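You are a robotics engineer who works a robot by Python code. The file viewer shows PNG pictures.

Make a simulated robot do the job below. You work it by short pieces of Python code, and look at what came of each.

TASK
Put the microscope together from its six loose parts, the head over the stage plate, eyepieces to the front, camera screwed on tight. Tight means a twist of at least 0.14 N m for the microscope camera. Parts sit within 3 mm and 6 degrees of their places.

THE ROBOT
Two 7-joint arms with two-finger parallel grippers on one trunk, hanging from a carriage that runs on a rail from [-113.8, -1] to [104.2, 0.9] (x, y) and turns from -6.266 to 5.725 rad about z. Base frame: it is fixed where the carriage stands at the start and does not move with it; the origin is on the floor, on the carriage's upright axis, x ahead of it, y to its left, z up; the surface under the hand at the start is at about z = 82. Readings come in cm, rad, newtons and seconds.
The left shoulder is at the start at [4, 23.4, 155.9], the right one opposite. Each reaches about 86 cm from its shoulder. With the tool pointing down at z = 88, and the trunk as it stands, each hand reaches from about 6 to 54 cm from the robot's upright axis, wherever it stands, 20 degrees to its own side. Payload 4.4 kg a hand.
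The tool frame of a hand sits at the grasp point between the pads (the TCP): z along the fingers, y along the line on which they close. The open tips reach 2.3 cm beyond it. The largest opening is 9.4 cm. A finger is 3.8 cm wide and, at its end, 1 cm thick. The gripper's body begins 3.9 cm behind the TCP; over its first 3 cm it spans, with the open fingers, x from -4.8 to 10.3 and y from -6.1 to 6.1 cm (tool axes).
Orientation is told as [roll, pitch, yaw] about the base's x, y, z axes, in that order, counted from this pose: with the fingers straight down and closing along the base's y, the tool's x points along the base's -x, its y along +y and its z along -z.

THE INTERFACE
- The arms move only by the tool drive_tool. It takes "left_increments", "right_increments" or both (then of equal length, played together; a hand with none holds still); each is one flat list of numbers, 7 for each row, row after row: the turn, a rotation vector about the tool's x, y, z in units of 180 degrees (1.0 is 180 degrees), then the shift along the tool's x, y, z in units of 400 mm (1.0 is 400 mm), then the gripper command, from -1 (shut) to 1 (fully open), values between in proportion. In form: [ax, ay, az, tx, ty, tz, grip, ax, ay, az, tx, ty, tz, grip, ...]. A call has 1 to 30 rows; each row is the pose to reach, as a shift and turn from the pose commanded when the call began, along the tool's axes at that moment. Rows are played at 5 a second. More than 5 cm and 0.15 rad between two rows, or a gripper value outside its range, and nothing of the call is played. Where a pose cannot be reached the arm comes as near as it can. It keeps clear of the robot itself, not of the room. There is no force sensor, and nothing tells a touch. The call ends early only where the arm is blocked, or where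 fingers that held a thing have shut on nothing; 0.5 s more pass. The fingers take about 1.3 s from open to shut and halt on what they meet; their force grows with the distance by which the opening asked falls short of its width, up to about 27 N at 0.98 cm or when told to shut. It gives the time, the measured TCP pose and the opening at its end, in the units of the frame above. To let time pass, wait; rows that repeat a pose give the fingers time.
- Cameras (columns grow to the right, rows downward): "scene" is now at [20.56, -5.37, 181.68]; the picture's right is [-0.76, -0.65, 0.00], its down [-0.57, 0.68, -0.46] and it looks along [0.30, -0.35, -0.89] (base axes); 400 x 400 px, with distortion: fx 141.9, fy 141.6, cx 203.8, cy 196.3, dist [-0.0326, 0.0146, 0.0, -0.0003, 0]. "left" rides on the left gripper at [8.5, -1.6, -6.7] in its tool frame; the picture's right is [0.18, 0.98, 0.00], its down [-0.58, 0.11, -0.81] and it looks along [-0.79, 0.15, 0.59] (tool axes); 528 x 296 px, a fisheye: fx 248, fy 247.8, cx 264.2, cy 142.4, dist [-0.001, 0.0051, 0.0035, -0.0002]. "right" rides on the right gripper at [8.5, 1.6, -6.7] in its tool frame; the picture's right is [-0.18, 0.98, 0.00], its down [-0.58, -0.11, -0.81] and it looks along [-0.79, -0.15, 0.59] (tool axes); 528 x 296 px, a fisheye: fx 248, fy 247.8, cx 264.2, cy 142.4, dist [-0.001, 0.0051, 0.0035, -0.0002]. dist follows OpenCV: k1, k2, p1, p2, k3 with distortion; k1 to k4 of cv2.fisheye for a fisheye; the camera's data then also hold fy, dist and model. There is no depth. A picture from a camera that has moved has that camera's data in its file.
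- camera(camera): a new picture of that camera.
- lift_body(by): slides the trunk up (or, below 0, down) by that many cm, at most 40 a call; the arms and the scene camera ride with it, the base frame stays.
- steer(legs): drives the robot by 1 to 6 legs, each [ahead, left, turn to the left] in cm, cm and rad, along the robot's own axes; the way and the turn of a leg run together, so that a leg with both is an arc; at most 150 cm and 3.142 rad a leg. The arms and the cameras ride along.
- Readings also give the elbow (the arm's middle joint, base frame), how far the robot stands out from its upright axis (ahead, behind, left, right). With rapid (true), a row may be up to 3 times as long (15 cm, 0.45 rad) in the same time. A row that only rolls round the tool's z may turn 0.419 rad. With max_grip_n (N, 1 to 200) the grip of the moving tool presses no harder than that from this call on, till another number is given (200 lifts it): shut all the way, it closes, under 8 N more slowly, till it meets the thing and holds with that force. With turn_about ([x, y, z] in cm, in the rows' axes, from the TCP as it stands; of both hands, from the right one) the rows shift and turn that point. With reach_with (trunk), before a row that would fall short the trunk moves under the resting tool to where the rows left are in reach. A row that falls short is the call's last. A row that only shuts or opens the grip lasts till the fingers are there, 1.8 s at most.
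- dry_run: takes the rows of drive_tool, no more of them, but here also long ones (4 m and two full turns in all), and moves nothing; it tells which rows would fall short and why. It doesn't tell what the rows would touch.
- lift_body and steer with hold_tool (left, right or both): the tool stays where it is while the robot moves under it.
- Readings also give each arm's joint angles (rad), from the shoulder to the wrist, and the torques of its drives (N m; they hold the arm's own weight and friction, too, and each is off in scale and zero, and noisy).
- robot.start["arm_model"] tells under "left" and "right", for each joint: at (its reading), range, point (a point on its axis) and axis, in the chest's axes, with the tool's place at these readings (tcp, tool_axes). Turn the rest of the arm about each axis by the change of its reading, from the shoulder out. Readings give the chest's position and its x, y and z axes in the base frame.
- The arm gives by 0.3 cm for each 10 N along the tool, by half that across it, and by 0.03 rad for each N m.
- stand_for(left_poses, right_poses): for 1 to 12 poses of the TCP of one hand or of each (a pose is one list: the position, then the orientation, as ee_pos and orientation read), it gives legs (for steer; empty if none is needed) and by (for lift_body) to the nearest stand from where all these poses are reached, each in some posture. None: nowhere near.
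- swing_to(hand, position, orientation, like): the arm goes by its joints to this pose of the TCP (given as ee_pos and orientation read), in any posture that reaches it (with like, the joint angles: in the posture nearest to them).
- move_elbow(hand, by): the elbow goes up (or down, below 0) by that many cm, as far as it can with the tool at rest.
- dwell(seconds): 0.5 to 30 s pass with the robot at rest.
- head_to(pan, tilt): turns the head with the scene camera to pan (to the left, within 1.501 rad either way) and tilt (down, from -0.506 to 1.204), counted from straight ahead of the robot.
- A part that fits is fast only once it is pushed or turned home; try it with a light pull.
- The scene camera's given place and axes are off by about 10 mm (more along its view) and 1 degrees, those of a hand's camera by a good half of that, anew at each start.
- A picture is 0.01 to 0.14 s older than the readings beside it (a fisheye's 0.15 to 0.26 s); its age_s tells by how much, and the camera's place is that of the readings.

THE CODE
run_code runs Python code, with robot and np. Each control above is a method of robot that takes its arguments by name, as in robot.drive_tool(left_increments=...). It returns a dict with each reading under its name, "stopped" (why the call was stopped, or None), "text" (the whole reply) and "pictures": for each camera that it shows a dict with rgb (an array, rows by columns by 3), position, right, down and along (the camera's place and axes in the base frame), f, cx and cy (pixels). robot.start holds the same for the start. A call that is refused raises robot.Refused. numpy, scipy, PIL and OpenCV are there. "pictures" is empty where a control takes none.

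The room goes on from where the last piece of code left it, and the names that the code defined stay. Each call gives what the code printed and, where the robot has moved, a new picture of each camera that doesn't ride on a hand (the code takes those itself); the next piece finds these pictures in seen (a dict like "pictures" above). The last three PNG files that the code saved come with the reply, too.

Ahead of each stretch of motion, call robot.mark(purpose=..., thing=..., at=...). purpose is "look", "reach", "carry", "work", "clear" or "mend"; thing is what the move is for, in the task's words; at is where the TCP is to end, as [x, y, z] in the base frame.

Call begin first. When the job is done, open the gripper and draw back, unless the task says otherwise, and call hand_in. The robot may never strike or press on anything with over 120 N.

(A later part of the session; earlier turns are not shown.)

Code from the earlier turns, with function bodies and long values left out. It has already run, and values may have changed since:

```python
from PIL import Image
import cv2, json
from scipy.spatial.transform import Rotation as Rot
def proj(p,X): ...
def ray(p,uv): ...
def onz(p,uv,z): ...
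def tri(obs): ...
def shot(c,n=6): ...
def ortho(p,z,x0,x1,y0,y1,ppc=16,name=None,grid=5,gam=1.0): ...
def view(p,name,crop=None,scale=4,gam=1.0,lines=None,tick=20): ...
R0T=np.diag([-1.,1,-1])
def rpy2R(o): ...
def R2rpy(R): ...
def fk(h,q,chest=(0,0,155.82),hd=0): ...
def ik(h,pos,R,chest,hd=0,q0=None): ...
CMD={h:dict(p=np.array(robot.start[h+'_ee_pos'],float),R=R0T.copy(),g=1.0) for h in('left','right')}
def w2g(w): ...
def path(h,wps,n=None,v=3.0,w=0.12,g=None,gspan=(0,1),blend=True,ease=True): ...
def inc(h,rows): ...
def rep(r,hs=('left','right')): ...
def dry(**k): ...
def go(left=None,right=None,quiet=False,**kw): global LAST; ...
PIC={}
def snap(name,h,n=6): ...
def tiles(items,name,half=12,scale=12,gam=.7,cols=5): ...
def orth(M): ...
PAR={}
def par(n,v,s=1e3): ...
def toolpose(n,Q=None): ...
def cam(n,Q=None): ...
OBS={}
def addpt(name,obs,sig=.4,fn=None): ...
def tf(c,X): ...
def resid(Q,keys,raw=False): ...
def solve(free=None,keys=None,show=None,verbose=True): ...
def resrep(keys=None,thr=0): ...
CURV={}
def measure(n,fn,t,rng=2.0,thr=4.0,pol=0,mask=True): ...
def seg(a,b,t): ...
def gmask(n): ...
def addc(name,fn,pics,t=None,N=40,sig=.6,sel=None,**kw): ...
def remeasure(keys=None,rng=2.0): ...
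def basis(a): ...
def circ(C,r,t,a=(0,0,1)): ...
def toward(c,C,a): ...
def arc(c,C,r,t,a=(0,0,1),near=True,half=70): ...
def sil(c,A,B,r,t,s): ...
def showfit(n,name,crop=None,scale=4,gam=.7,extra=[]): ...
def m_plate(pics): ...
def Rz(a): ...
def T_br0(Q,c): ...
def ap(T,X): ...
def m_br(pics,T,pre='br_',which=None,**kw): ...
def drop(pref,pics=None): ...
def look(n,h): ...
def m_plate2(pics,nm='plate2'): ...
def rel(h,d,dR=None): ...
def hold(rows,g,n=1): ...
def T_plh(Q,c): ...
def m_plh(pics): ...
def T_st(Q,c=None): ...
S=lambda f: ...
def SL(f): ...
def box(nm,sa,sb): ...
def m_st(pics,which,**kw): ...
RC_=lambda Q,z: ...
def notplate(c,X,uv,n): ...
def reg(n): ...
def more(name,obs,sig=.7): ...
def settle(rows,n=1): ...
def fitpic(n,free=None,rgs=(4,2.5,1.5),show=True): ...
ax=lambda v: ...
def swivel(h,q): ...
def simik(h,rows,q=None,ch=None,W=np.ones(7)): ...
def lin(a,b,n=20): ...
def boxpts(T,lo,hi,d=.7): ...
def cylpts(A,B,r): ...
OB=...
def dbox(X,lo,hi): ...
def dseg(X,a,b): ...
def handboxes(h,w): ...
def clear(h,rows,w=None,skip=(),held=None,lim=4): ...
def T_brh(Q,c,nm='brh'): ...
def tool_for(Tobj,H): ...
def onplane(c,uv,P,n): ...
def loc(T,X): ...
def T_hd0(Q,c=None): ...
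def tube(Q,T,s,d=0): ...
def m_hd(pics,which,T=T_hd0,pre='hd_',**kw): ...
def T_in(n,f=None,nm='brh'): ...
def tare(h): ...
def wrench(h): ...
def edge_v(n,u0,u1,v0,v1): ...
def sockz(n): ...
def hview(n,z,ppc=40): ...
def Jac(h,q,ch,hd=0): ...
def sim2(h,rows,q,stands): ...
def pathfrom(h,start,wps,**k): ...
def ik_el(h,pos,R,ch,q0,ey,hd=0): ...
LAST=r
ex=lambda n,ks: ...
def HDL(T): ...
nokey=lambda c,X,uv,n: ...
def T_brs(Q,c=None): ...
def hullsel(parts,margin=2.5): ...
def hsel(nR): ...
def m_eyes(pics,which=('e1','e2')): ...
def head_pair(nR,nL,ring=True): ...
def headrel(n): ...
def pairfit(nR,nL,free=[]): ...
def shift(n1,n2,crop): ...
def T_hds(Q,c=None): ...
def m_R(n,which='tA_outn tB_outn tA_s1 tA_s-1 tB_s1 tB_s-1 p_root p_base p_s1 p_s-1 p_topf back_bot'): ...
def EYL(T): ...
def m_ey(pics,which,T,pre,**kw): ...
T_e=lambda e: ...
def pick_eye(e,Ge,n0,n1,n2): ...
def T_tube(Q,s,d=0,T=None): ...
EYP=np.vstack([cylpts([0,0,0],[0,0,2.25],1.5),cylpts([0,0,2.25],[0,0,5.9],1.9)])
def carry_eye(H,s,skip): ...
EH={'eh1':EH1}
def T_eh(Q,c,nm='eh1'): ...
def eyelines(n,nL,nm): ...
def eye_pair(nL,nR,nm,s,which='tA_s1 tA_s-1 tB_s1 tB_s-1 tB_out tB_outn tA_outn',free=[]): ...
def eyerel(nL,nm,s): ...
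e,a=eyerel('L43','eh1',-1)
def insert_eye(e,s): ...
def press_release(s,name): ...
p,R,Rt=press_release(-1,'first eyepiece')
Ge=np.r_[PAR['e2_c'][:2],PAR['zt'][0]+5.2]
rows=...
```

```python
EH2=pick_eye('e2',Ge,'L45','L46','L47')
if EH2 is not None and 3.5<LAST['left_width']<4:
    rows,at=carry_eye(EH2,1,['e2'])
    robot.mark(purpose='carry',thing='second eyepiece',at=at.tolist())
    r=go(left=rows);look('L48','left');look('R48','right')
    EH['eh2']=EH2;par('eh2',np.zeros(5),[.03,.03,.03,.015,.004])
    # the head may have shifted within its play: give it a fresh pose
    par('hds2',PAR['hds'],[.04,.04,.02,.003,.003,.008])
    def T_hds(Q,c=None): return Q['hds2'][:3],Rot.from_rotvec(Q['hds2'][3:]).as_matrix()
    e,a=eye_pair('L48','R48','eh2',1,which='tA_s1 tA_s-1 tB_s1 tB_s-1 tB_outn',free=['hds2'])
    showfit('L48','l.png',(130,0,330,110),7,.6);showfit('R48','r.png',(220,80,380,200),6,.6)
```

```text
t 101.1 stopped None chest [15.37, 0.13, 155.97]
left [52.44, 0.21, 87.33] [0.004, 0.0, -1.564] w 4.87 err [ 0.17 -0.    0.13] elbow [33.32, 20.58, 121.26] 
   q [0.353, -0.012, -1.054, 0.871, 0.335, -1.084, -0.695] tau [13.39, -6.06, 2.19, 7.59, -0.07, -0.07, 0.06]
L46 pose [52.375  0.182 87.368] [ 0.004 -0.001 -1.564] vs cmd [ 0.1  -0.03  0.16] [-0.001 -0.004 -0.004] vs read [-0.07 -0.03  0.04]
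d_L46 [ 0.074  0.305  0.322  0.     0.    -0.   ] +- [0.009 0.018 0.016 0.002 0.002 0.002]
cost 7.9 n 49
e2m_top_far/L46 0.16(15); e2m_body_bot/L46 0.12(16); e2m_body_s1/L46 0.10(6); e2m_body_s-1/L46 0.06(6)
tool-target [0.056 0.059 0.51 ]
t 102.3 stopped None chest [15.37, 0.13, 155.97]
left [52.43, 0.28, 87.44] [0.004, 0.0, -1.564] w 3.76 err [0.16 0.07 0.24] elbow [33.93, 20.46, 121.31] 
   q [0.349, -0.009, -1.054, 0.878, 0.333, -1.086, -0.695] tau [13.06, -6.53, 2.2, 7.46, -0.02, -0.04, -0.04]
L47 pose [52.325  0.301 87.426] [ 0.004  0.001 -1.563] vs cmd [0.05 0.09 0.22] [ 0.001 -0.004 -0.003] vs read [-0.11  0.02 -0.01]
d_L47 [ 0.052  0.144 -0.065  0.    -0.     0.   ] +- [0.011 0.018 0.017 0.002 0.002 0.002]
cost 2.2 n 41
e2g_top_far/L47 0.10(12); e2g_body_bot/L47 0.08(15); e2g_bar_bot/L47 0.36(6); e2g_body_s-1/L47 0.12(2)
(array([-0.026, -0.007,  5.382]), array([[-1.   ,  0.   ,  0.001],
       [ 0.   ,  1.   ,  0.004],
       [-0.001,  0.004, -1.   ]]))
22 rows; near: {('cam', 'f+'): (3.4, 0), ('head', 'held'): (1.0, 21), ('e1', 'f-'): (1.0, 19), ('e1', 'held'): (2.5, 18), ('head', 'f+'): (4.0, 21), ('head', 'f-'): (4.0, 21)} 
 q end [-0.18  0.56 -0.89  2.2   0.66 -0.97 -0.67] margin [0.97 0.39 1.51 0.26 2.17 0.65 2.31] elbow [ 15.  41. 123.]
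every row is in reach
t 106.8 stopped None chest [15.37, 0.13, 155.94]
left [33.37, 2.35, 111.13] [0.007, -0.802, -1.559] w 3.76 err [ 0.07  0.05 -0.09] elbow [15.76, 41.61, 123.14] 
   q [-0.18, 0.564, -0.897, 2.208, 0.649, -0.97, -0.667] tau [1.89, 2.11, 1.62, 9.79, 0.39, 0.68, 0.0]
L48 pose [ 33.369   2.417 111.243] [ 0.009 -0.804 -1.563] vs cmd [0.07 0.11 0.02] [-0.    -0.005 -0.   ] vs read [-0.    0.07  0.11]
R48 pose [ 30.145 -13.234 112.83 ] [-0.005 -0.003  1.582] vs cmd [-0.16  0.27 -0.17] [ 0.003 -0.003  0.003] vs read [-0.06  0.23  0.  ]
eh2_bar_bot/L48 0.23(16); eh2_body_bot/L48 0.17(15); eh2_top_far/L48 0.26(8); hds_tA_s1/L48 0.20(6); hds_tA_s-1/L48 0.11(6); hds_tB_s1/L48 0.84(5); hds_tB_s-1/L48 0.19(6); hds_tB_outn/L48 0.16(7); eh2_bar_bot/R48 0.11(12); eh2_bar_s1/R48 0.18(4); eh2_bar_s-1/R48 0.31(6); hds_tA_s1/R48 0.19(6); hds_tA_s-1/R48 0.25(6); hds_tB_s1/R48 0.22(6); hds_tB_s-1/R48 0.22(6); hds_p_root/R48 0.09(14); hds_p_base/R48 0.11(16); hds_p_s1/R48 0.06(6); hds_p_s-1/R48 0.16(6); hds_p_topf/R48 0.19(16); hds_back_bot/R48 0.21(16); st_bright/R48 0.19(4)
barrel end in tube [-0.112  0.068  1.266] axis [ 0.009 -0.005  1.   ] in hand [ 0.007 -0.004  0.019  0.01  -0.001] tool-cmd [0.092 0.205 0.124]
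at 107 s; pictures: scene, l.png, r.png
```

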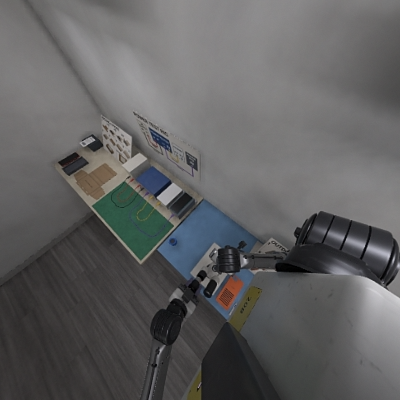

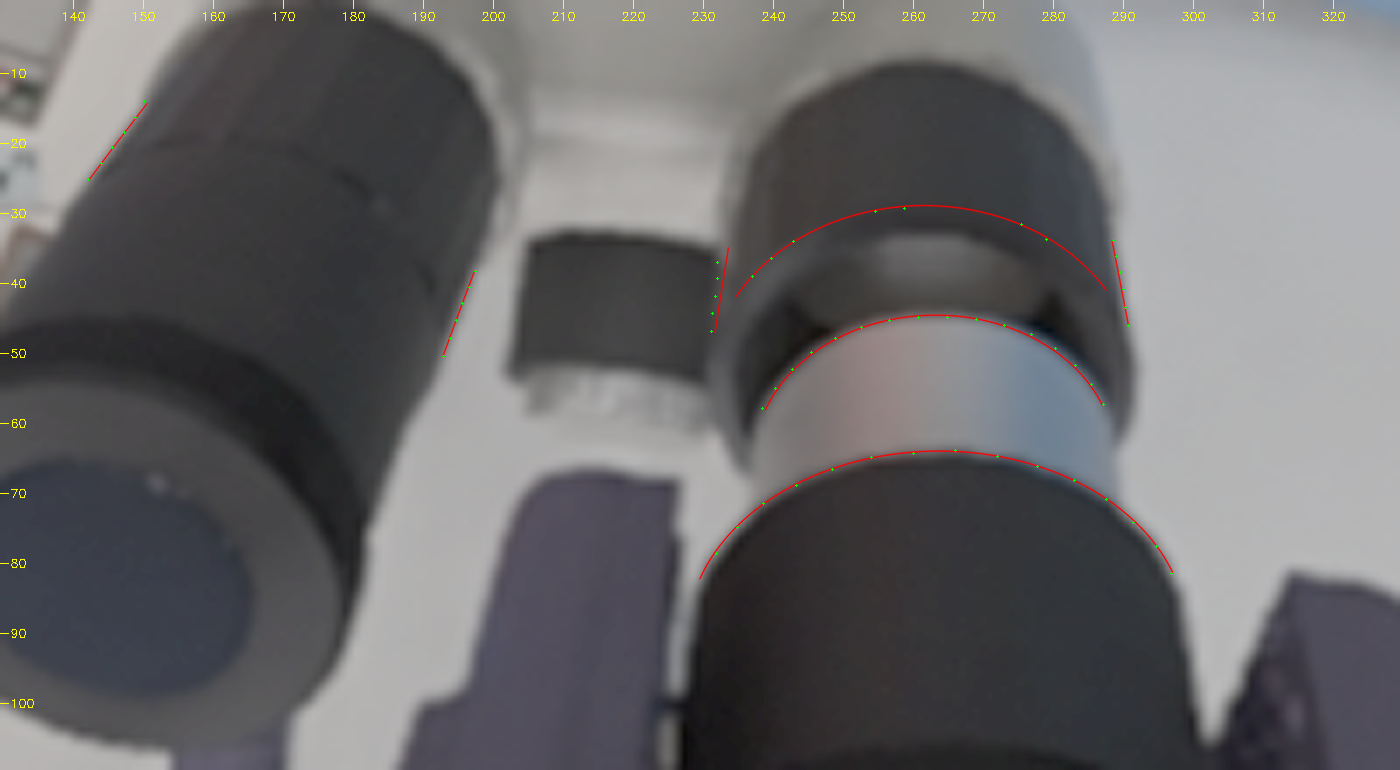

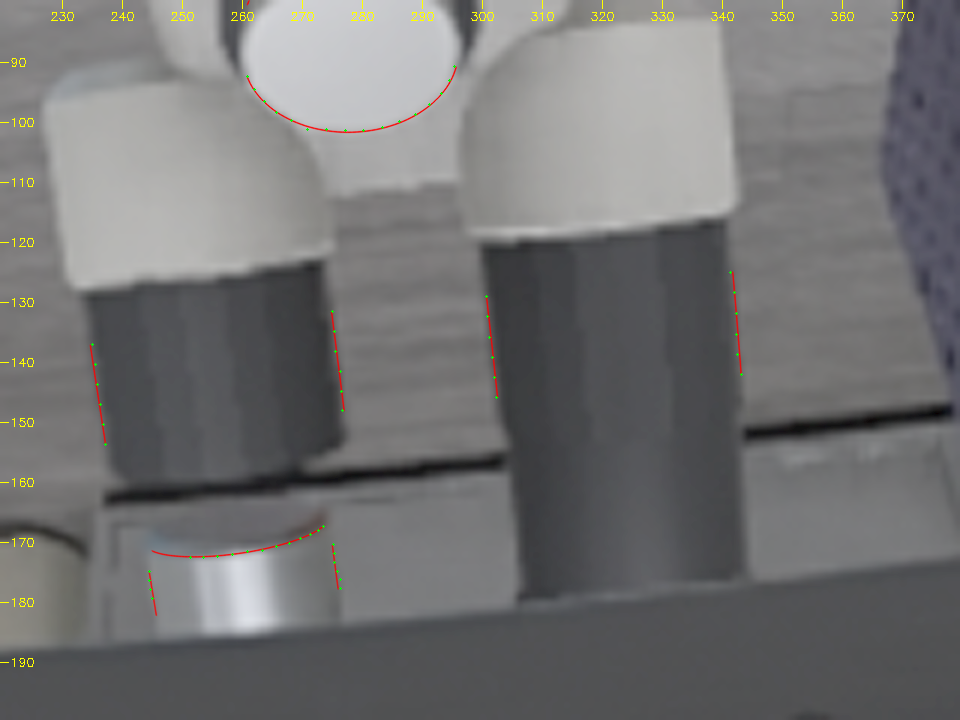

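```python
insert_eye(e*[.7,1,1],1);look('L49','left');look('R49','right')
view(cam('L49'),'l.png',(100,0,340,190),5,.5);view(cam('R49'),'r.png',(220,80,380,200),7,.6)
```

```text
t 108.2 stopped None chest [15.37, 0.13, 155.93]
left [33.27, 0.84, 109.99] [0.007, -0.802, -1.559] w 3.76 err [ 0.03 -0.14 -0.06] elbow [15.14, 39.8, 122.58] 
   q [-0.185, 0.515, -0.902, 2.161, 0.628, -0.967, -0.688] tau [2.58, 0.27, 1.41, 9.87, 0.39, 0.5, 0.09]
  on tool: F [-2.1  4.9 -0.1] M [-0.64 -0.31  0.19]
  tube axes [-3.507 -2.044  3.444]
t 109.7 stopped None chest [15.37, 0.16, 155.94]
left [33.44, -0.34, 108.8] [0.005, -0.802, -1.559] w 3.76 err [0.19 0.02 0.03] elbow [15.41, 38.51, 121.75] 
   q [-0.176, 0.48, -0.92, 2.108, 0.614, -0.951, -0.698] tau [2.45, 0.23, 1.24, 8.75, 0.19, 0.61, 0.0]
  on tool: F [-2.6  6.6  3.6] M [-0.46 -0.17  0.17]
  tube axes [-1.96  -2.565  7.291]
L49 pose [ 33.367  -0.325 108.898] [ 0.006 -0.803 -1.562] vs cmd [0.12 0.03 0.13] [ 0.001 -0.004 -0.001] vs read [-0.07  0.01  0.1 ]
R49 pose [ 30.135 -13.193 112.812] [-0.005 -0.003  1.582] vs cmd [-0.17  0.31 -0.19] [ 0.003 -0.003  0.003] vs read [-0.06  0.24 -0.01]
at 110 s; pictures: scene, l.png, r.png
```

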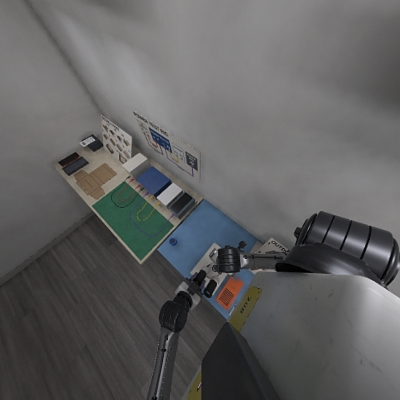

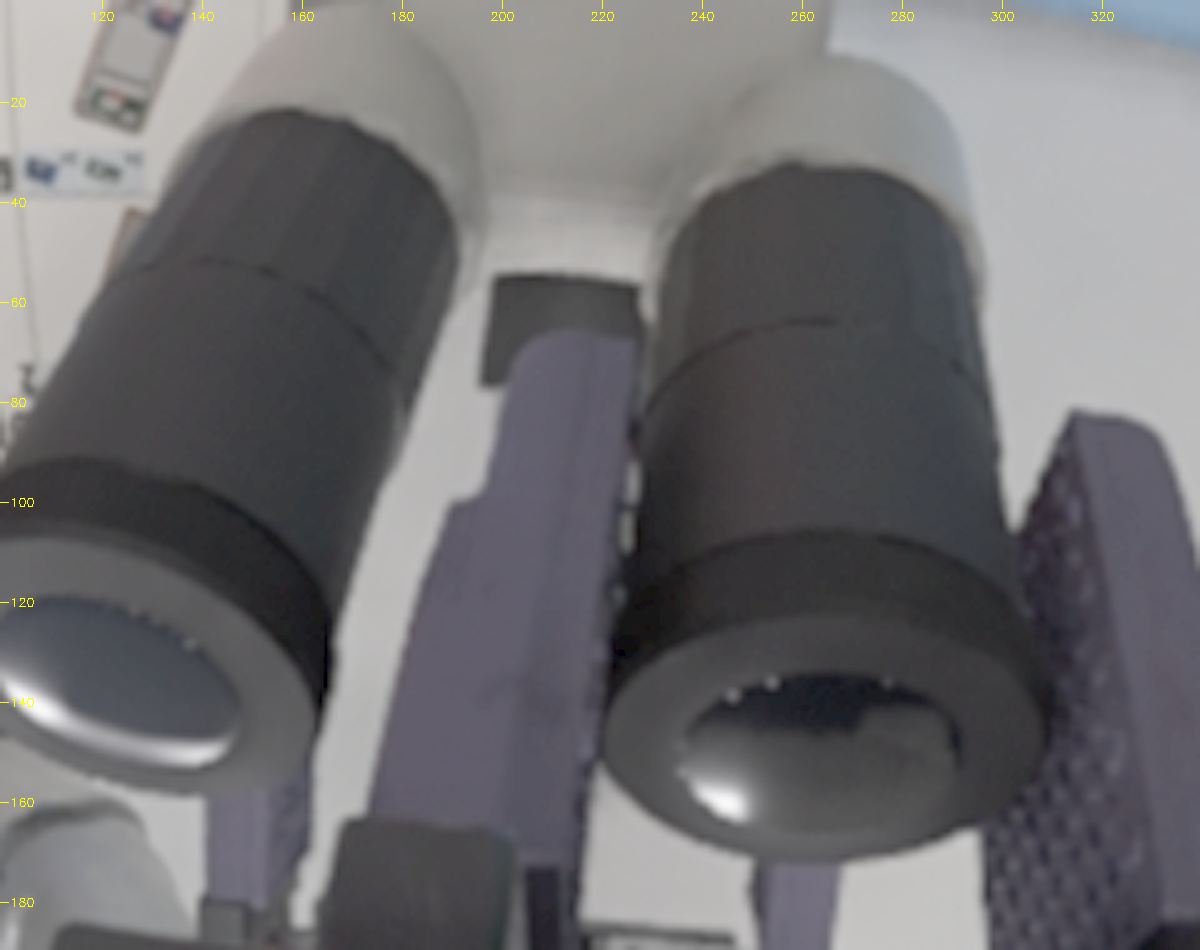

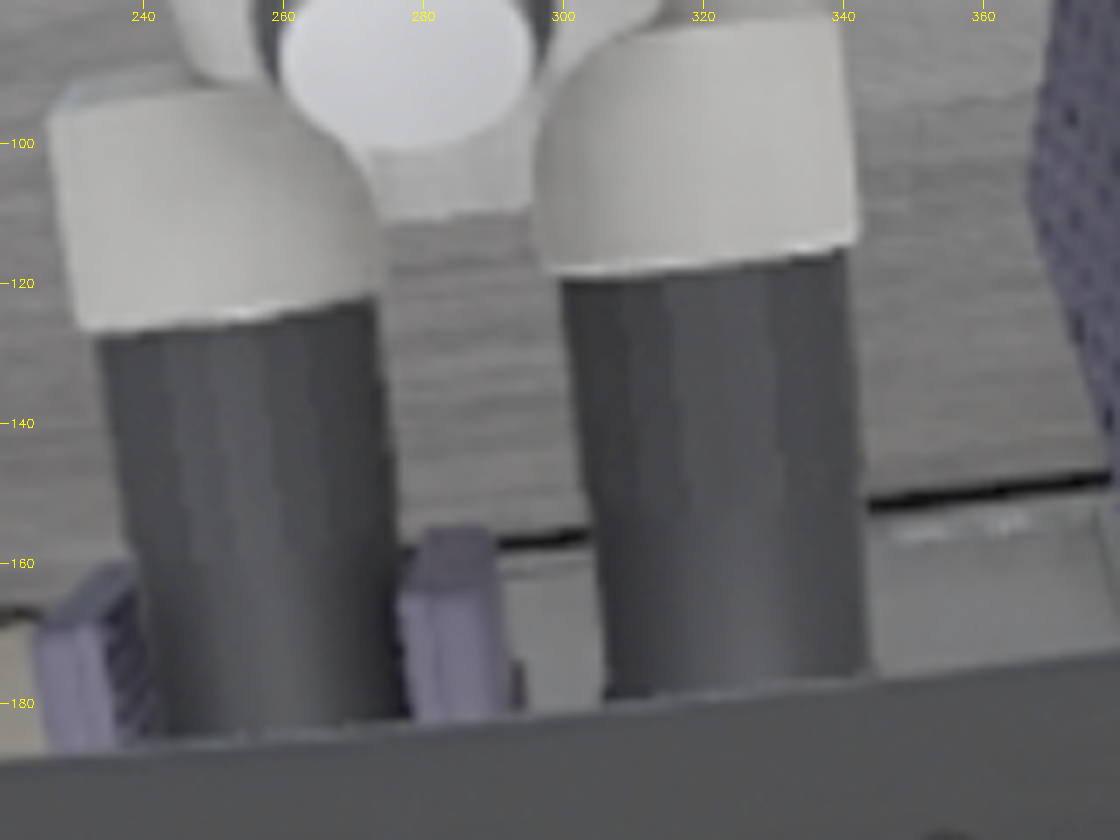

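```python
Rt=T_tube(PAR,1)[1];p,R=rel('left',Rt@[0,0,.12])
robot.mark(purpose='clear',thing='second eyepiece',at=[31.9,9.5,112])
r=go(left=[(p,R,-1.),(p,R,w2g(4.5))],quiet=True);print(r['left_width'])
OB['e2']=ap(T_tube(PAR,1,-2.25),EYP)
rows=settle(path('left',[(p+Rt@[0,0,5.5],R),([31.8,9.5,112],R)],v=2.0),2)
if clear('left',rows)>.25:
    r=go(left=rows);look('L50','left');look('R50','right');view(PIC['L50'],'l.png',(160,0,360,190),5,.6)
par('cm',[1.55,.9,2.2,5.1],.4)
def CML(T):
    D={};A=lambda Q,c:T(Q,c)[1][:,2];P=lambda Q,c,z:ap(T(Q,c),[0,0,z])
    D['nose_bot']=lambda Q,c,t:arc(c,P(Q,c,0),Q['cm'][0],t,A(Q,c),half=60)
    D['body_bot']=lambda Q,c,t:arc(c,P(Q,c,Q['cm'][1]),Q['cm'][2],t,A(Q,c),half=60)
    D['cap']=lambda Q,c,t:arc(c,P(Q,c,Q['cam_c'][2]-Q['zt'][0]),Q['capr'][0],t,A(Q,c),half=110)
    for k in(1,-1): D['body_s%d'%k]=lambda Q,c,t,k=k:sil(c,P(Q,c,1.6),P(Q,c,4.5),Q['cm'][2],t,k)
    return D
par('capr',1.62,.2)
def m_cm(pics,which,T,pre,**kw):
    D=CML(T)
    for k in which.split(): addc(pre+k,D[k],pics,N=6 if '_s' in k else 16,**kw)
m_cm(['R1','R2','R29','R31','L40'],'body_bot body_s1 body_s-1 cap',T_e('cam'),'cm_',thr=2);m_cm(['R3','R5'],'body_bot body_s1 body_s-1 nose_bot',T_e('cam'),'cm_',thr=1.5)
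K=[k for k in CURV if k[0].startswith('cm_')]
for rg in(2.5,1.5): remeasure([k for k in K if 'cap' not in k[0]],rg);solve(['cm','cam_c'],verbose=False)
remeasure(K,1.);solve(['cm','cam_c','capr']);resrep([k for k in K if k in OBS])
showfit('R3','a.png',(300,115,380,190),9,.8)
Gc=np.r_[PAR['cam_c'][:2],PAR['zt'][0]+4.3];Tp=T_hds(PAR);port=ap(Tp,[0,PAR['port'][0],PAR['port'][1]]);print(port,PAR['hds2'])
ch=LAST['chest position'];P0=port+[0,0,4.3]
for y0 in(1.6,2.2,2.8):
  for ey in(-31,):
    q=ik_el('right',P0,rpy2R([0,0,y0]),ch,np.array(LAST['right_joint angles']),ey)
    rws=[(P0,rpy2R([0,0,y]),0) for y in np.arange(y0,y0-6.3,-.2)];qs,el=simik('right',rws,q)
    print(y0,q.round(2));print(np.c_[np.arange(y0,y0-6.3,-.2),qs[:,[1,5,6]],el][::5].round(2))
```

```text
4.47
11 rows; near: {('head', 'f+'): (0.9, 0), ('head', 'f-'): (0.9, 0), ('e1', 'f-'): (0.5, 0), ('e1', 'body'): (3.5, 0), ('e2', 'f+'): (0.3, 1), ('e2', 'f-'): (0.5, 0), ('e2', 'body'): (3.5, 0)} 
 q end [-0.26  0.78 -0.82  2.29  0.79 -0.85 -0.74] margin [0.89 0.89 1.65 0.23 2.08 1.03 2.27] elbow [ 14.  48. 128.]
t 113.0 stopped None chest [15.37, 0.14, 155.93]
left [31.72, 9.6, 112.14] [0.006, -0.802, -1.559] w 4.47 err [-0.08  0.1   0.14] elbow [14.24, 48.25, 128.15] 
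   q [-0.264, 0.784, -0.817, 2.297, 0.778, -0.853, -0.731] tau [1.3, 5.51, 2.09, 8.96, 0.31, 0.51, 0.0]
L50 pose [ 31.891   9.548 112.188] [ 0.007 -0.804 -1.561] vs cmd [0.09 0.05 0.19] [-0.    -0.004  0.001] vs read [ 0.17 -0.05  0.05]
R50 pose [ 30.145 -13.224 112.831] [-0.004 -0.003  1.582] vs cmd [-0.16  0.28 -0.17] [ 0.003 -0.003  0.003] vs read [-0.06  0.24  0.  ]
cm [1.903 1.227 2.314 5.1  ] +- [0.024 0.018 0.012 0.4  ]
cam_c [59.924 -5.4   87.309] +- [0.019 0.01  0.022]
capr [1.653] +- [0.015]
cost 31.2 n 270
cm_body_bot/R1 0.16(12); cm_body_bot/R2 0.26(16); cm_body_bot/R29 0.35(16); cm_body_bot/R31 0.21(15); cm_body_bot/L40 0.36(13); cm_body_s1/R1 0.10(6); cm_body_s1/R2 0.14(6); cm_body_s1/R29 0.36(6); cm_body_s1/R31 0.42(6); cm_body_s1/L40 0.46(6); cm_body_s-1/R1 0.16(6); cm_body_s-1/R2 0.18(6); cm_body_s-1/R29 0.18(6); cm_body_s-1/R31 0.27(6); cm_body_s-1/L40 0.59(5); cm_cap/R1 0.16(15); cm_cap/R2 0.30(16); cm_cap/R29 0.29(14); cm_cap/R31 0.26(14); cm_cap/L40 0.37(12); cm_body_bot/R3 0.41(12); cm_body_bot/R5 0.62(9); cm_body_s1/R3 0.30(2); cm_nose_bot/R3 0.38(12); cm_nose_bot/R5 0.58(11)
[ 30.356  -9.958 106.539] [30.309 -8.383 92.758 -0.016  0.002  0.008]
1.6 [-0.44  0.26 -0.69  2.33 -0.1  -1.83 -0.9 ]
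[[  1.6    0.26  -1.83  -0.9    5.89 -31.   121.71]
 [  0.6   -0.05  -1.75  -0.31  -0.57 -20.21 124.24]
 [ -0.4   -0.33  -1.62   0.37  -2.33 -10.27 128.16]
 [ -1.4   -0.33  -1.62   1.37  -2.33 -10.27 128.16]
 [ -2.4   -0.33  -1.62   2.37  -2.32 -10.26 128.16]
 [ -3.4   -0.53  -1.52   3.16  -1.44  -3.77 131.49]
 [ -4.4   -1.03  -1.23   3.67   7.12   8.7  140.51]]
2.2 [-0.44  0.26 -0.69  2.33 -0.1  -1.83 -1.5 ]
[[  2.2    0.26  -1.83  -1.5    5.9  -31.   121.71]
 [  1.2   -0.05  -1.75  -0.91  -0.57 -20.21 124.24]
 [  0.2   -0.33  -1.62  -0.23  -2.33 -10.27 128.16]
 [ -0.8   -0.33  -1.62   0.77  -2.33 -10.27 128.16]
 [ -1.8   -0.33  -1.62   1.77  -2.32 -10.27 128.16]
 [ -2.8   -0.33  -1.62   2.77  -2.32 -10.26 128.16]
 [ -3.8   -0.73  -1.4    3.36   0.99   1.97 135.07]]
2.8 [-0.44  0.26 -0.69  2.33 -0.1  -1.83 -2.1 ]
[[  2.8    0.26  -1.83  -2.1    5.9  -31.   121.71]
 [  1.8   -0.05  -1.75  -1.51  -0.57 -20.21 124.23]
 [  0.8   -0.33  -1.62  -0.83  -2.33 -10.28 128.16]
 [ -0.2   -0.33  -1.62   0.17  -2.33 -10.27 128.16]
 [ -1.2   -0.33  -1.62   1.17  -2.33 -10.27 128.16]
 [ -2.2   -0.33  -1.62   2.17  -2.32 -10.26 128.16]
 [ -3.2   -0.43  -1.57   3.06  -2.09  -6.94 129.78]]
at 113 s; pictures: scene, l.png, a.png
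```

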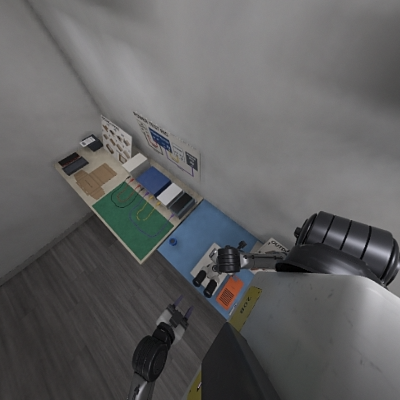

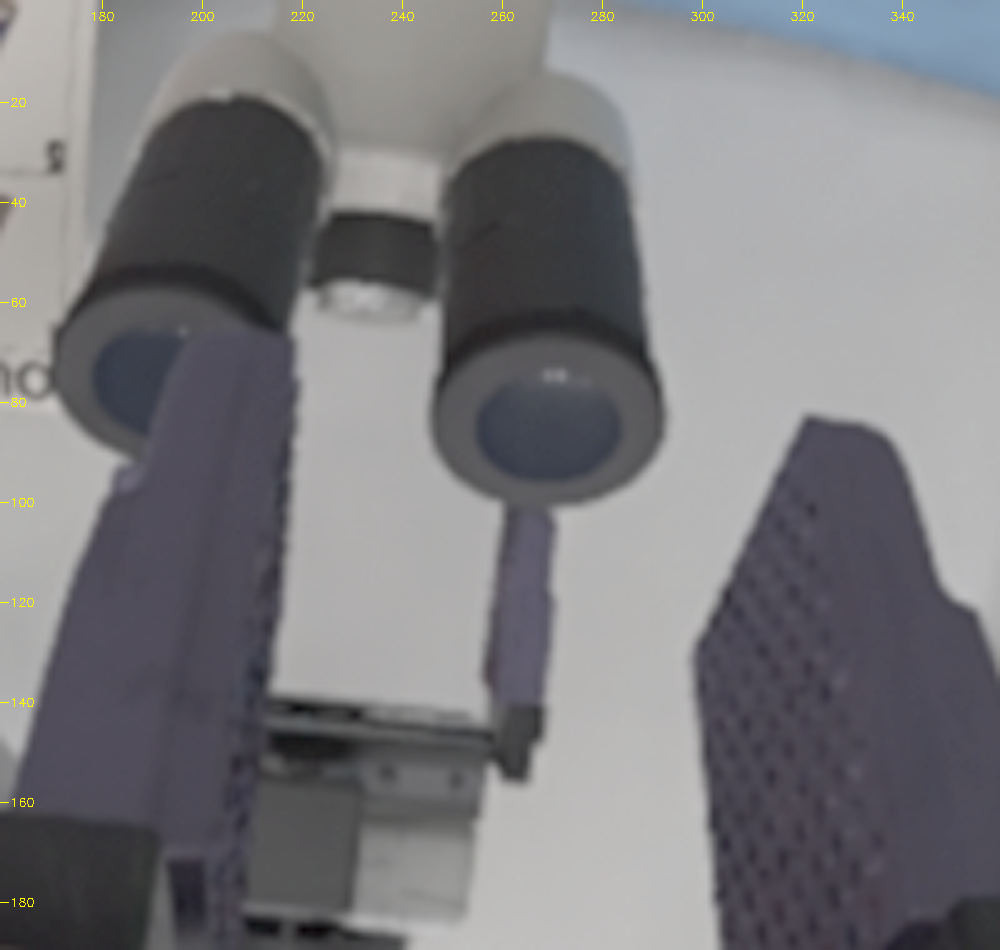

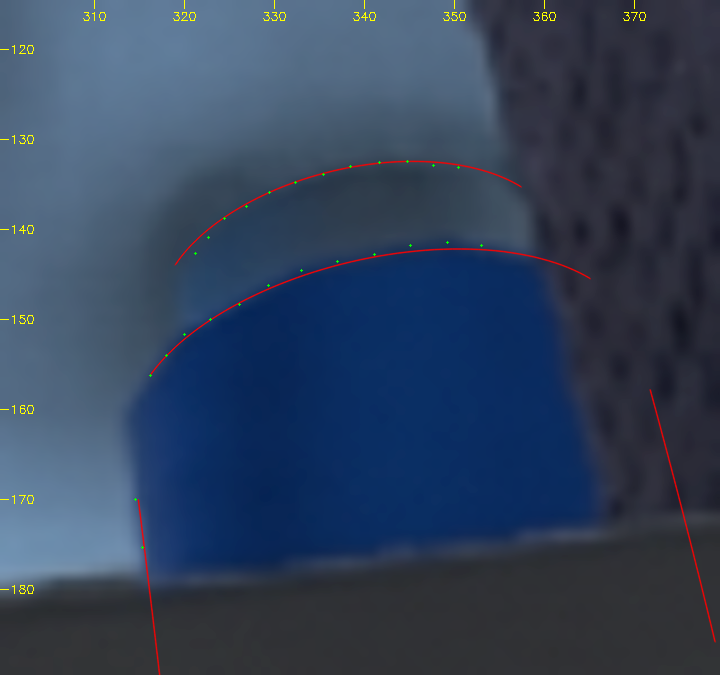

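```python
yc=3.0;Rc=rpy2R([0,0,yc]);qa=np.array(LAST['right_joint angles'])
qp=ik_el('right',P0,Rc,ch,qa,-22);print('port',qp)
mid=np.array([54,-7,106.])
back=pathfrom('right',(P0,Rc,0),[(P0+[3,0,3],Rc),([43,-10,111],Rc),(Gc+[-2,-.5,9],Rc),(Gc,Rc),(Gc+[0,0,6],Rc),(mid,Rc)])
qs,el=simik('right',back,qp);print(qs[:,6].min(),qs[:,3].min(),el[:,1].min());qb=qs[-1];print('mid',qb,el[-1])
sw=[fk('right',qa+(qb-qa)*s,ch) for s in np.linspace(0,1,14)]
for p,R,P in sw[::2]: print(p,R2rpy(R),P[3])
clear('right',[(p,R,1.) for p,R,P in sw],skip=['wall'])
```

```text
port [-0.611  0.004 -0.483  2.331 -0.272 -1.766 -2.647]
-2.7314259278853608 0.6527479486754642 -21.927941663818913
mid [ 0.014 -0.157 -0.304  1.7   -0.149 -1.759 -2.718] [ 22.861 -16.499 119.143]
[ 30.078 -13.462 112.978] [-0.005 -0.002  1.58 ] [  5.248 -33.889 122.761]
[ 34.183 -12.966 110.973] [-0.021  0.029  1.783] [  7.591 -31.259 121.15 ]
[ 38.226 -12.411 109.345] [-0.018  0.053  1.989] [ 10.151 -28.591 119.892]
[ 42.133 -11.716 108.064] [-0.004  0.064  2.2  ] [ 12.876 -25.901 119.014]
[ 45.846 -10.795 107.102] [0.011 0.058 2.418] [ 15.708 -23.201 118.536]
[ 49.319  -9.568 106.44 ] [0.019 0.039 2.643] [ 18.587 -20.505 118.47 ]
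[ 52.516  -7.963 106.072] [0.011 0.013 2.878] [ 21.452 -17.827 118.816]
14 rows; near: {('head', 'f+'): (1.4, 3)} 
 q end [ 0.34  0.31 -0.93  1.7   0.46 -1.66 -2.07] margin [0.68 0.71 1.63 0.08 2.4  0.15 0.93] elbow [ 33. -32. 122.]
at 113 s; pictures: none, as the robot has not moved
```

```python
mid=np.array([55,-7,109.])
back=pathfrom('right',(P0,Rc,0),[(P0+[3,0,3],Rc),([43,-10,111],Rc),(Gc+[-2,-.5,9],Rc),(Gc,Rc),(Gc+[0,0,6],Rc),(mid,Rc)])
qs,el=simik('right',back,qp);qb=qs[-1];print(qb)
sw=[fk('right',qa+(qb-qa)*s,ch) for s in np.linspace(0,1,20)]
if clear('right',[(p,R,1.) for p,R,P in sw],skip=['wall'])>1.8:
    robot.mark(purpose='reach',thing='microscope camera',at=Gc.tolist())
    r=robot.swing_to(hand='right',position=mid.tolist(),orientation=[0,0,yc],like=qb.tolist());LAST=r
    CMD['right'].update(p=mid.copy(),R=Rc.copy());rep(r,['right'])
    if not r['stopped']:
        rows=settle(path('right',[(Gc+[-.3,0,10],Rc),(Gc+[0,0,4.3],Rc)],v=2.7,g=w2g(6.4),gspan=(0,.7)),2)
        if clear('right',rows)>.5 and 'every row' in dry(right=rows)['text']:
            r=go(right=rows);look('R51','right');look('L51','left')
            m_cm(['R51'],'body_bot body_s1 body_s-1 cap',T_e('cam'),'cm_',thr=2);fitpic('R51',rgs=(3,2,1.2))
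            print('tool-target',toolpose('R51')[0]-Gc,shift('L50','L51',(190,0,300,62)));showfit('R51','r.png',None,3,.7)
```

```text
[ 0.049 -0.167 -0.304  1.751 -0.15  -1.845 -2.726]
20 rows; near: {('head', 'f+'): (1.9, 4)} 
 q end [ 0.37  0.31 -0.91  1.75  0.48 -1.73 -2.07] margin [0.68 0.71 1.66 0.08 2.38 0.15 0.93] elbow [ 34. -32. 123.]
t 115.7 stopped None chest [15.37, 0.13, 155.95]
right [55.03, -6.93, 109.06] [0.005, 0.002, 2.998] w 9.4 err [0.03 0.07 0.06] elbow [24.53, -17.66, 118.89] 
   q [0.061, -0.124, -0.349, 1.756, -0.103, -1.855, -2.67] tau [9.06, -6.0, -0.25, 6.69, -0.08, 0.25, 0.12]
13 rows; near: {('cam', 'f+'): (1.4, 12), ('cam', 'f-'): (1.2, 10)} 
 q end [ 0.29 -0.17 -0.31  0.86 -0.07 -1.2  -2.63] margin [1.22 0.23 2.22 0.78 2.76 0.17 0.33] elbow [ 33. -16. 122.]
every row is in reach
t 118.4 stopped None chest [15.37, 0.13, 155.96]
right [59.87, -5.36, 90.65] [0.001, -0.002, 2.998] w 6.39 err [-0.05  0.04  0.07] elbow [32.9, -16.82, 121.33] 
   q [0.295, -0.148, -0.353, 0.878, -0.037, -1.21, -2.604] tau [12.86, -6.04, 0.27, 5.87, -0.11, 0.06, 0.09]
R51 pose [59.808 -5.174 90.61 ] [ 0.003 -0.003  2.999] vs cmd [-0.12  0.23  0.03] [-0.003  0.003 -0.001] vs read [-0.06  0.19 -0.04]
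L51 pose [ 31.767   9.537 112.375] [ 0.005 -0.801 -1.558] vs cmd [-0.03  0.04  0.37] [ 0.003 -0.003  0.002] vs read [-0.16  0.06  0.23]
d_R51 [ 0.109 -0.127 -0.169 -0.001 -0.001  0.   ] +- [0.026 0.014 0.047 0.002 0.002 0.002]
cost 8.6 n 50
cm_body_bot/R51 0.48(16); cm_body_s1/R51 0.31(6); cm_body_s-1/R51 0.21(6); cm_cap/R51 0.37(16)
tool-target [-0.006  0.098  4.162] [0.064 0.492]
at 118 s; pictures: scene, r.png
```

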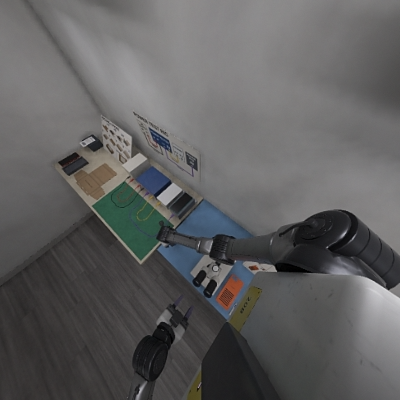

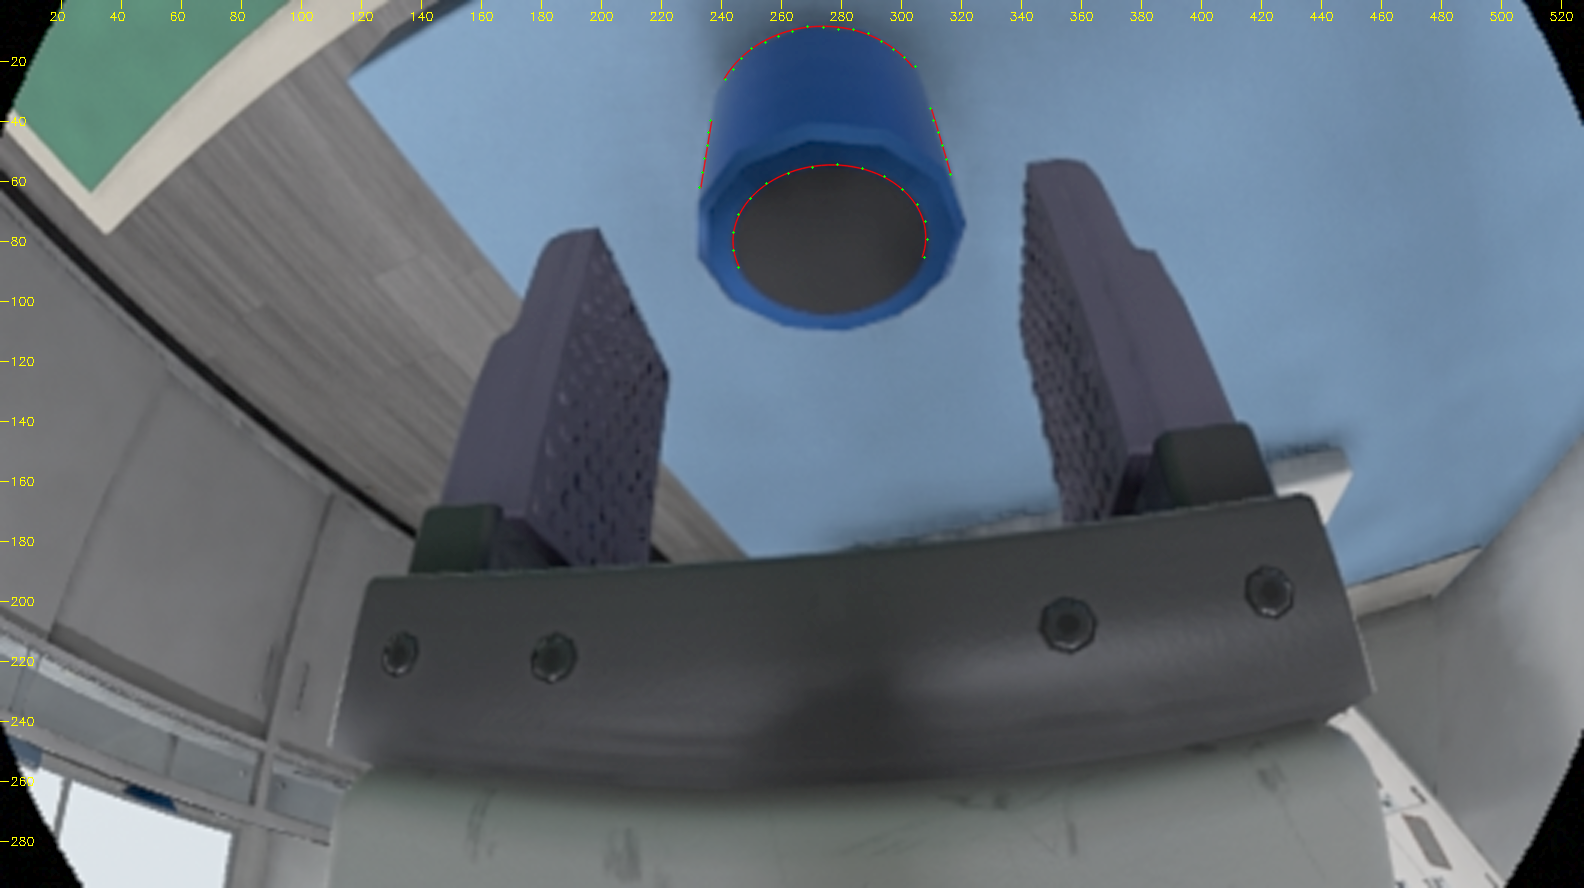

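```python
def poly_phase(n,T,z=5.05,name=None):
    c=cam(n);ppc=100;X,Y=np.meshgrid(np.arange(-3,3,1/ppc),np.arange(3,-3,-1/ppc));Rl=Rz(R2rpy(c['T'][1])[2])
    uv=proj(c,T[0]+np.c_[X.ravel(),Y.ravel(),np.full(X.size,z)]@Rl.T).astype(np.float32)
    im=cv2.remap(c['rgb'],uv[:,0].reshape(X.shape),uv[:,1].reshape(X.shape),cv2.INTER_CUBIC);im=(255*(im/255.)**.6).astype(np.uint8)
    for a in range(0,360,15): cv2.line(im,(int(300+245*np.cos(np.radians(a))),int(300-245*np.sin(np.radians(a)))),(int(300+(290 if a%30==0 else 265)*np.cos(np.radians(a))),int(300-(290 if a%30==0 else 265)*np.sin(np.radians(a)))),(255,0,0),1)
    if name: Image.fromarray(im).save(name)
T=T_e('cam')(PAR);poly_phase('R51',T,name='a.png')
V=(onz(cam('R51'),[(321.7,74),(232,85),(233.3,63.5),(271,40.7),(296.5,42.5),(247,47.5)],T[0][2]+5.05)-T[0])@Rz(yc);print(np.degrees(np.arctan2(V[:,1],V[:,0]))%30,np.hypot(V[:,0],V[:,1]))
```

```text
[26.447  0.354 24.952 26.261 26.41  25.87 ] [2.411 2.387 2.347 2.271 2.356 2.356]
at 118 s; pictures: a.png
```

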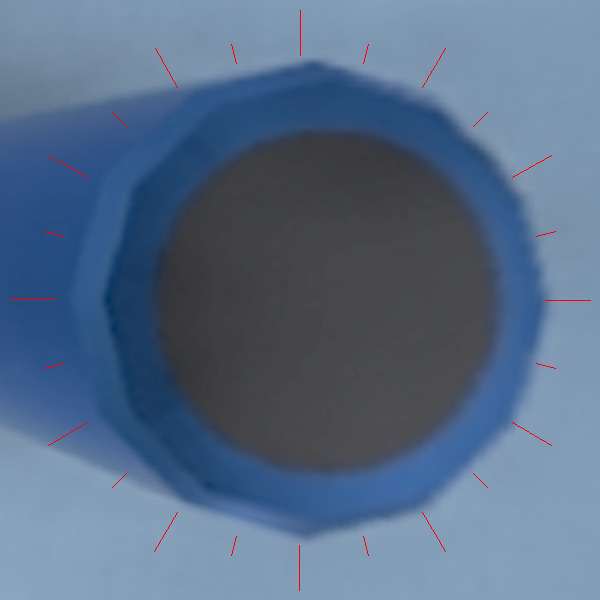

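```python
d=Gc-toolpose('R51')[0];d[:2]*=.7
rows=settle(path('right',[rel('right',d,[0,0,.2])],v=1.6,g=w2g(5.7),gspan=(.4,1)),2)
if 'every row' in dry(right=rows)['text']:
    r=go(right=rows);look('R52','right')
    m_cm(['R52'],'body_bot body_s1 body_s-1 cap',T_e('cam'),'cm_',thr=2);fitpic('R52',rgs=(4,2,1.2));off=toolpose('R52')[0]-Gc;print('tool-target',off)
    K=[k for k in OBS if k[1]=='R52'];res=np.concatenate(resid(PAR,K,True)) if K else np.array([9.])
    if len(res)>20 and np.abs(res).mean()<.7 and np.abs(off[:2]).max()<.25:
        p,R=rel('right',-off*[.7,.7,0]);r=go(right=[(p,R,CMD['right']['g']),(p,R,-1.),(p,R,-1.)],max_grip_n=16);look('R53','right')
        m_cm(['R53'],'body_bot cap nose_bot',T_e('cam'),'cmg_',thr=1.5);fitpic('R53',rgs=(4,2,1.2));showfit('R53','r.png',None,3,.7)
        pos,R=toolpose('R53');T=T_e('cam')(PAR);CH=(R.T@(T[0]-pos),R.T@Rz(R2rpy(R)[2]));print(CH);poly_phase('R53',T,name='a.png');drop('cmg_')
    else: showfit('R52','r.png',None,3,.7)
```

```text
every row is in reach
t 120.0 stopped None chest [15.38, 0.14, 155.96]
right [59.79, -5.46, 86.36] [-0.001, 0.0, -3.082] w 5.68 err [-0.14  0.01 -0.06] elbow [36.67, -16.1, 123.47] 
   q [0.414, -0.171, -0.4, 0.531, 0.014, -0.974, -2.775] tau [14.65, -6.81, 0.56, 4.55, -0.19, 0.02, 0.12]
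R52 pose [59.662 -5.271 86.31 ] [ 0.    -0.    -3.083] vs cmd [-0.27  0.2  -0.11] [-0.  0.  0.] vs read [-0.13  0.19 -0.05]
d_R52 [ 0.124 -0.091 -0.182  0.001 -0.001 -0.   ] +- [0.023 0.008 0.027 0.002 0.002 0.002]
cost 8.4 n 40
cm_body_bot/R52 0.53(12); cm_body_s1/R52 0.39(3); cm_body_s-1/R52 0.41(5); cm_cap/R52 0.40(14)
tool-target [-0.138  0.037 -0.151]
t 121.5 stopped None chest [15.37, 0.13, 155.96]
right [60.1, -5.48, 86.37] [-0.001, 0.0, -3.083] w 4.79 err [ 0.07  0.01 -0.05] elbow [36.91, -15.64, 123.36] 
   q [0.419, -0.171, -0.398, 0.522, 0.016, -0.972, -2.777] tau [14.49, -6.69, 0.6, 4.31, -0.1, 0.2, 0.08]
R53 pose [59.805 -5.379 86.362] [ 0.002  0.001 -3.082] vs cmd [-0.22  0.12 -0.06] [-0.002 -0.001  0.002] vs read [-0.3   0.1  -0.01]
d_R53 [ 0.059 -0.163 -0.041  0.     0.    -0.   ] +- [0.058 0.022 0.101 0.002 0.002 0.002]
cost 4.3 n 22
cmg_body_bot/R53 0.36(10); cmg_nose_bot/R53 0.58(6)
(array([ 0.067, -0.149,  4.341]), array([[-1.   ,  0.   ,  0.   ],
       [ 0.   ,  1.   ,  0.002],
       [-0.   ,  0.002, -1.   ]]))
at 122 s; pictures: scene, r.png, a.png
```

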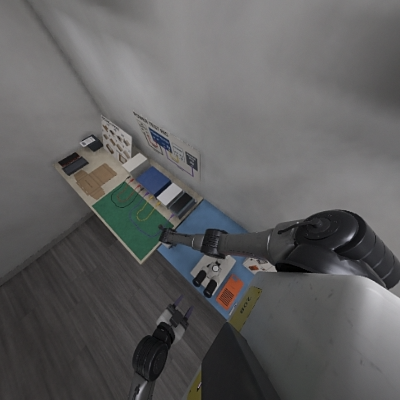

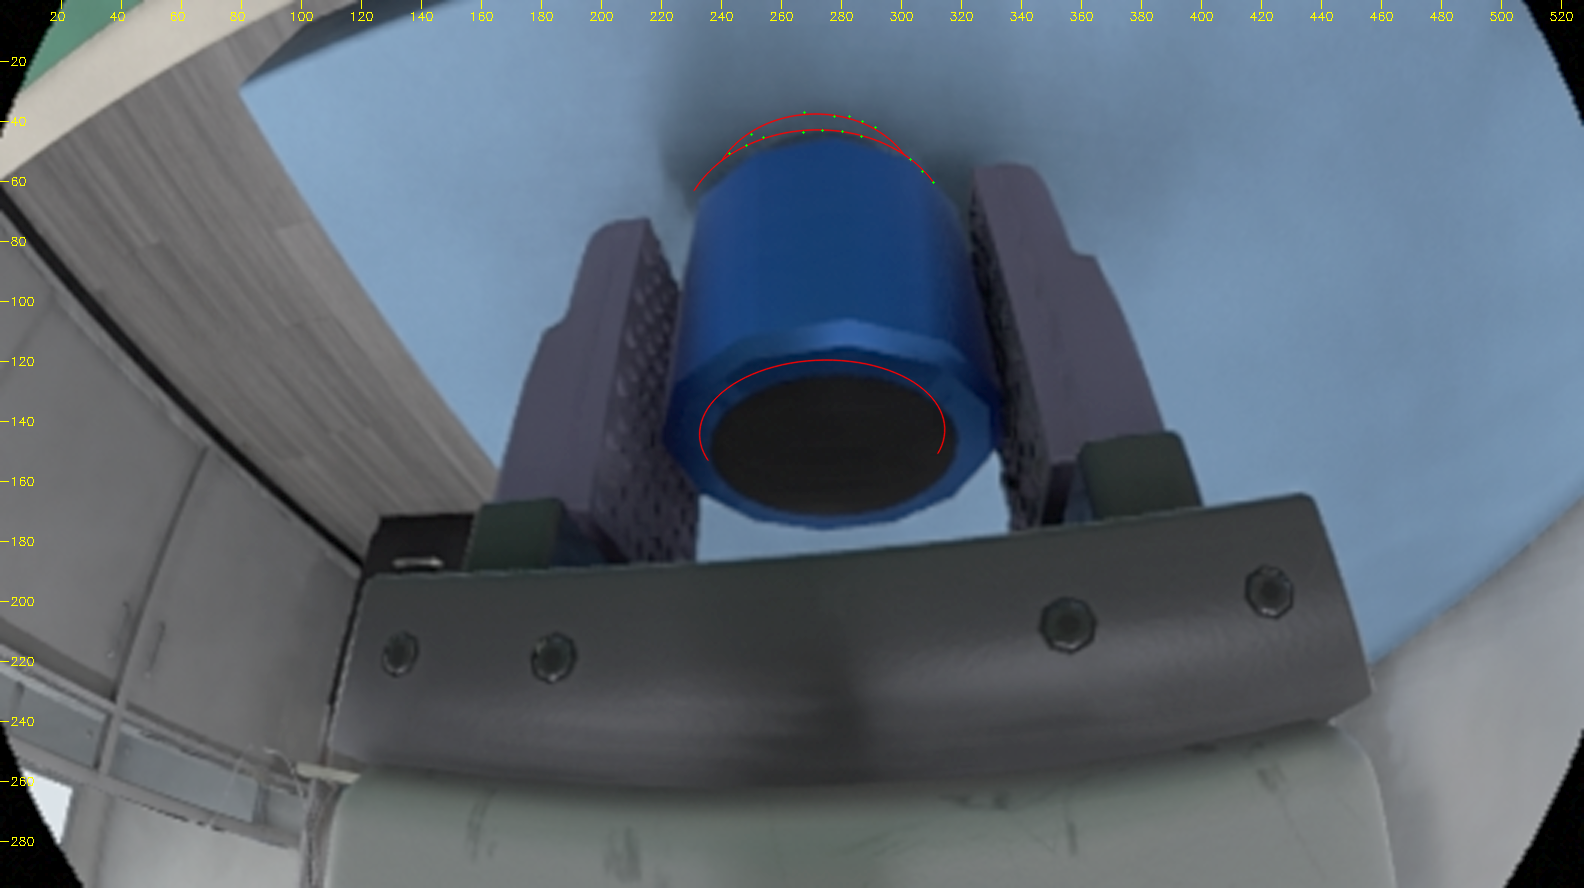

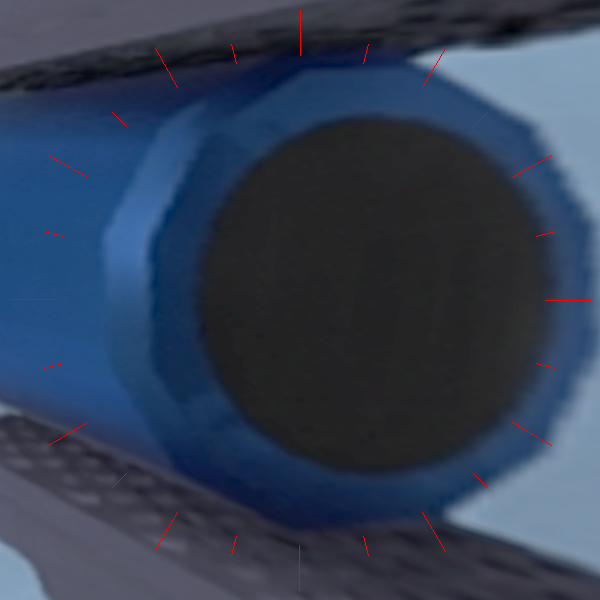

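```python
look('R54','right');print('finger shift',shift('R53','R54',(165,60,222,125)),shift('R53','R54',(322,45,380,110)),'cap',shift('R53','R54',(235,120,320,176)))
_CML=CML
def CML(T):
    D=_CML(T);D['capf']=lambda Q,c,t:circ(ap(T(Q,c),[0,0,Q['cam_c'][2]-Q['zt'][0]]),Q['capr'][0],t,T(Q,c)[1][:,2]);return D
drop('cm_cap',['R51','R52']);m_cm(['R51','R52'],'capf',T_e('cam'),'cm_',thr=2);drop('cm_body_s');drop('cm_body_bot');m_cm(['R51','R52','R3','R2','R5'],'body_bot',T_e('cam'),'cm_',thr=2,sig=1.5)
addpt('matc',dict(R51=(115,25)),.8);addpt('wood',dict(R51=(35.3,78)),.8);addpt('green1',dict(R51=(30.3,64)),.8)
remeasure([k for k in CURV if k[0].startswith('cm_')],1.2);solve(show=['cam_c','capr','cm','d_R51','d_R52','m_right','zt']);resrep([k for k in OBS if k[1] in('R51','R52')])
print('R52 camera in tool',loc(toolpose('R52'),T_e('cam')(PAR)[0]))
par('ch1',[0,0,4.15,0,0],[.2,.05,.12,.004,.003])
def T_ch(Q,c,nm='ch1'):
    P,R=c['T'];return P+R@Q[nm][:3],R@R0T@Rot.from_rotvec([Q[nm][4],Q[nm][3],0]).as_matrix()
m_cm(['R54'],'capf',T_ch,'ch1_',thr=2);fitpic('R54',['ch1'],rgs=(3,2,1.2));m_cm(['R54'],'body_bot',T_ch,'ch1_',thr=2,sig=1.5);fitpic('R54',['ch1'],rgs=(1.5,))
showfit('R54','r.png',(190,20,370,190),6,.7)
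```

```text
R54 pose [59.805 -5.379 86.362] [ 0.002  0.001 -3.082] vs cmd [-0.22  0.12 -0.06] [-0.002 -0.001  0.002] vs read [-0.3   0.1  -0.01]
finger shift [-0.008  0.005] [-0.021 -0.008] cap [-0.003  0.002]
m_right [-0.344 -0.5   -0.062  0.001 -0.001  0.008] +- [0.025 0.019 0.033 0.001 0.001 0.001]
cam_c [59.85  -5.405 87.362] +- [0.039 0.034 0.043]
zt [81.981] +- [0.033]
cm [1.895 1.202 2.293 5.1  ] +- [0.034 0.058 0.039 0.4  ]
capr [1.674] +- [0.009]
d_R51 [ 0.071 -0.125 -0.082  0.001 -0.001  0.   ] +- [0.059 0.041 0.059 0.002 0.002 0.002]
d_R52 [ 0.058 -0.114 -0.125  0.    -0.    -0.   ] +- [0.063 0.039 0.05  0.002 0.002 0.002]
cost 436.9 n 5427
matc/R51 [-1.5  0.7]; wood/R51 [-0.6  0. ]; green1/R51 [-0.1  0.2]; cm_capf/R51 0.18(16); cm_capf/R52 0.21(15); cm_body_bot/R51 0.42(16); cm_body_bot/R52 0.54(15)
R52 camera in tool [0.127 0.027 4.205]
ch1 [-0.014  0.004  4.226  0.    -0.   ] +- [0.058 0.018 0.034 0.004 0.003]
cost 0.4 n 19
ch1_capf/R54 0.10(14)
ch1 [-0.036  0.002  4.237 -0.001 -0.   ] +- [0.042 0.017 0.027 0.003 0.003]
cost 1.2 n 34
ch1_capf/R54 0.09(14); ch1_body_bot/R54 0.64(15)
at 122 s; pictures: r.png
```

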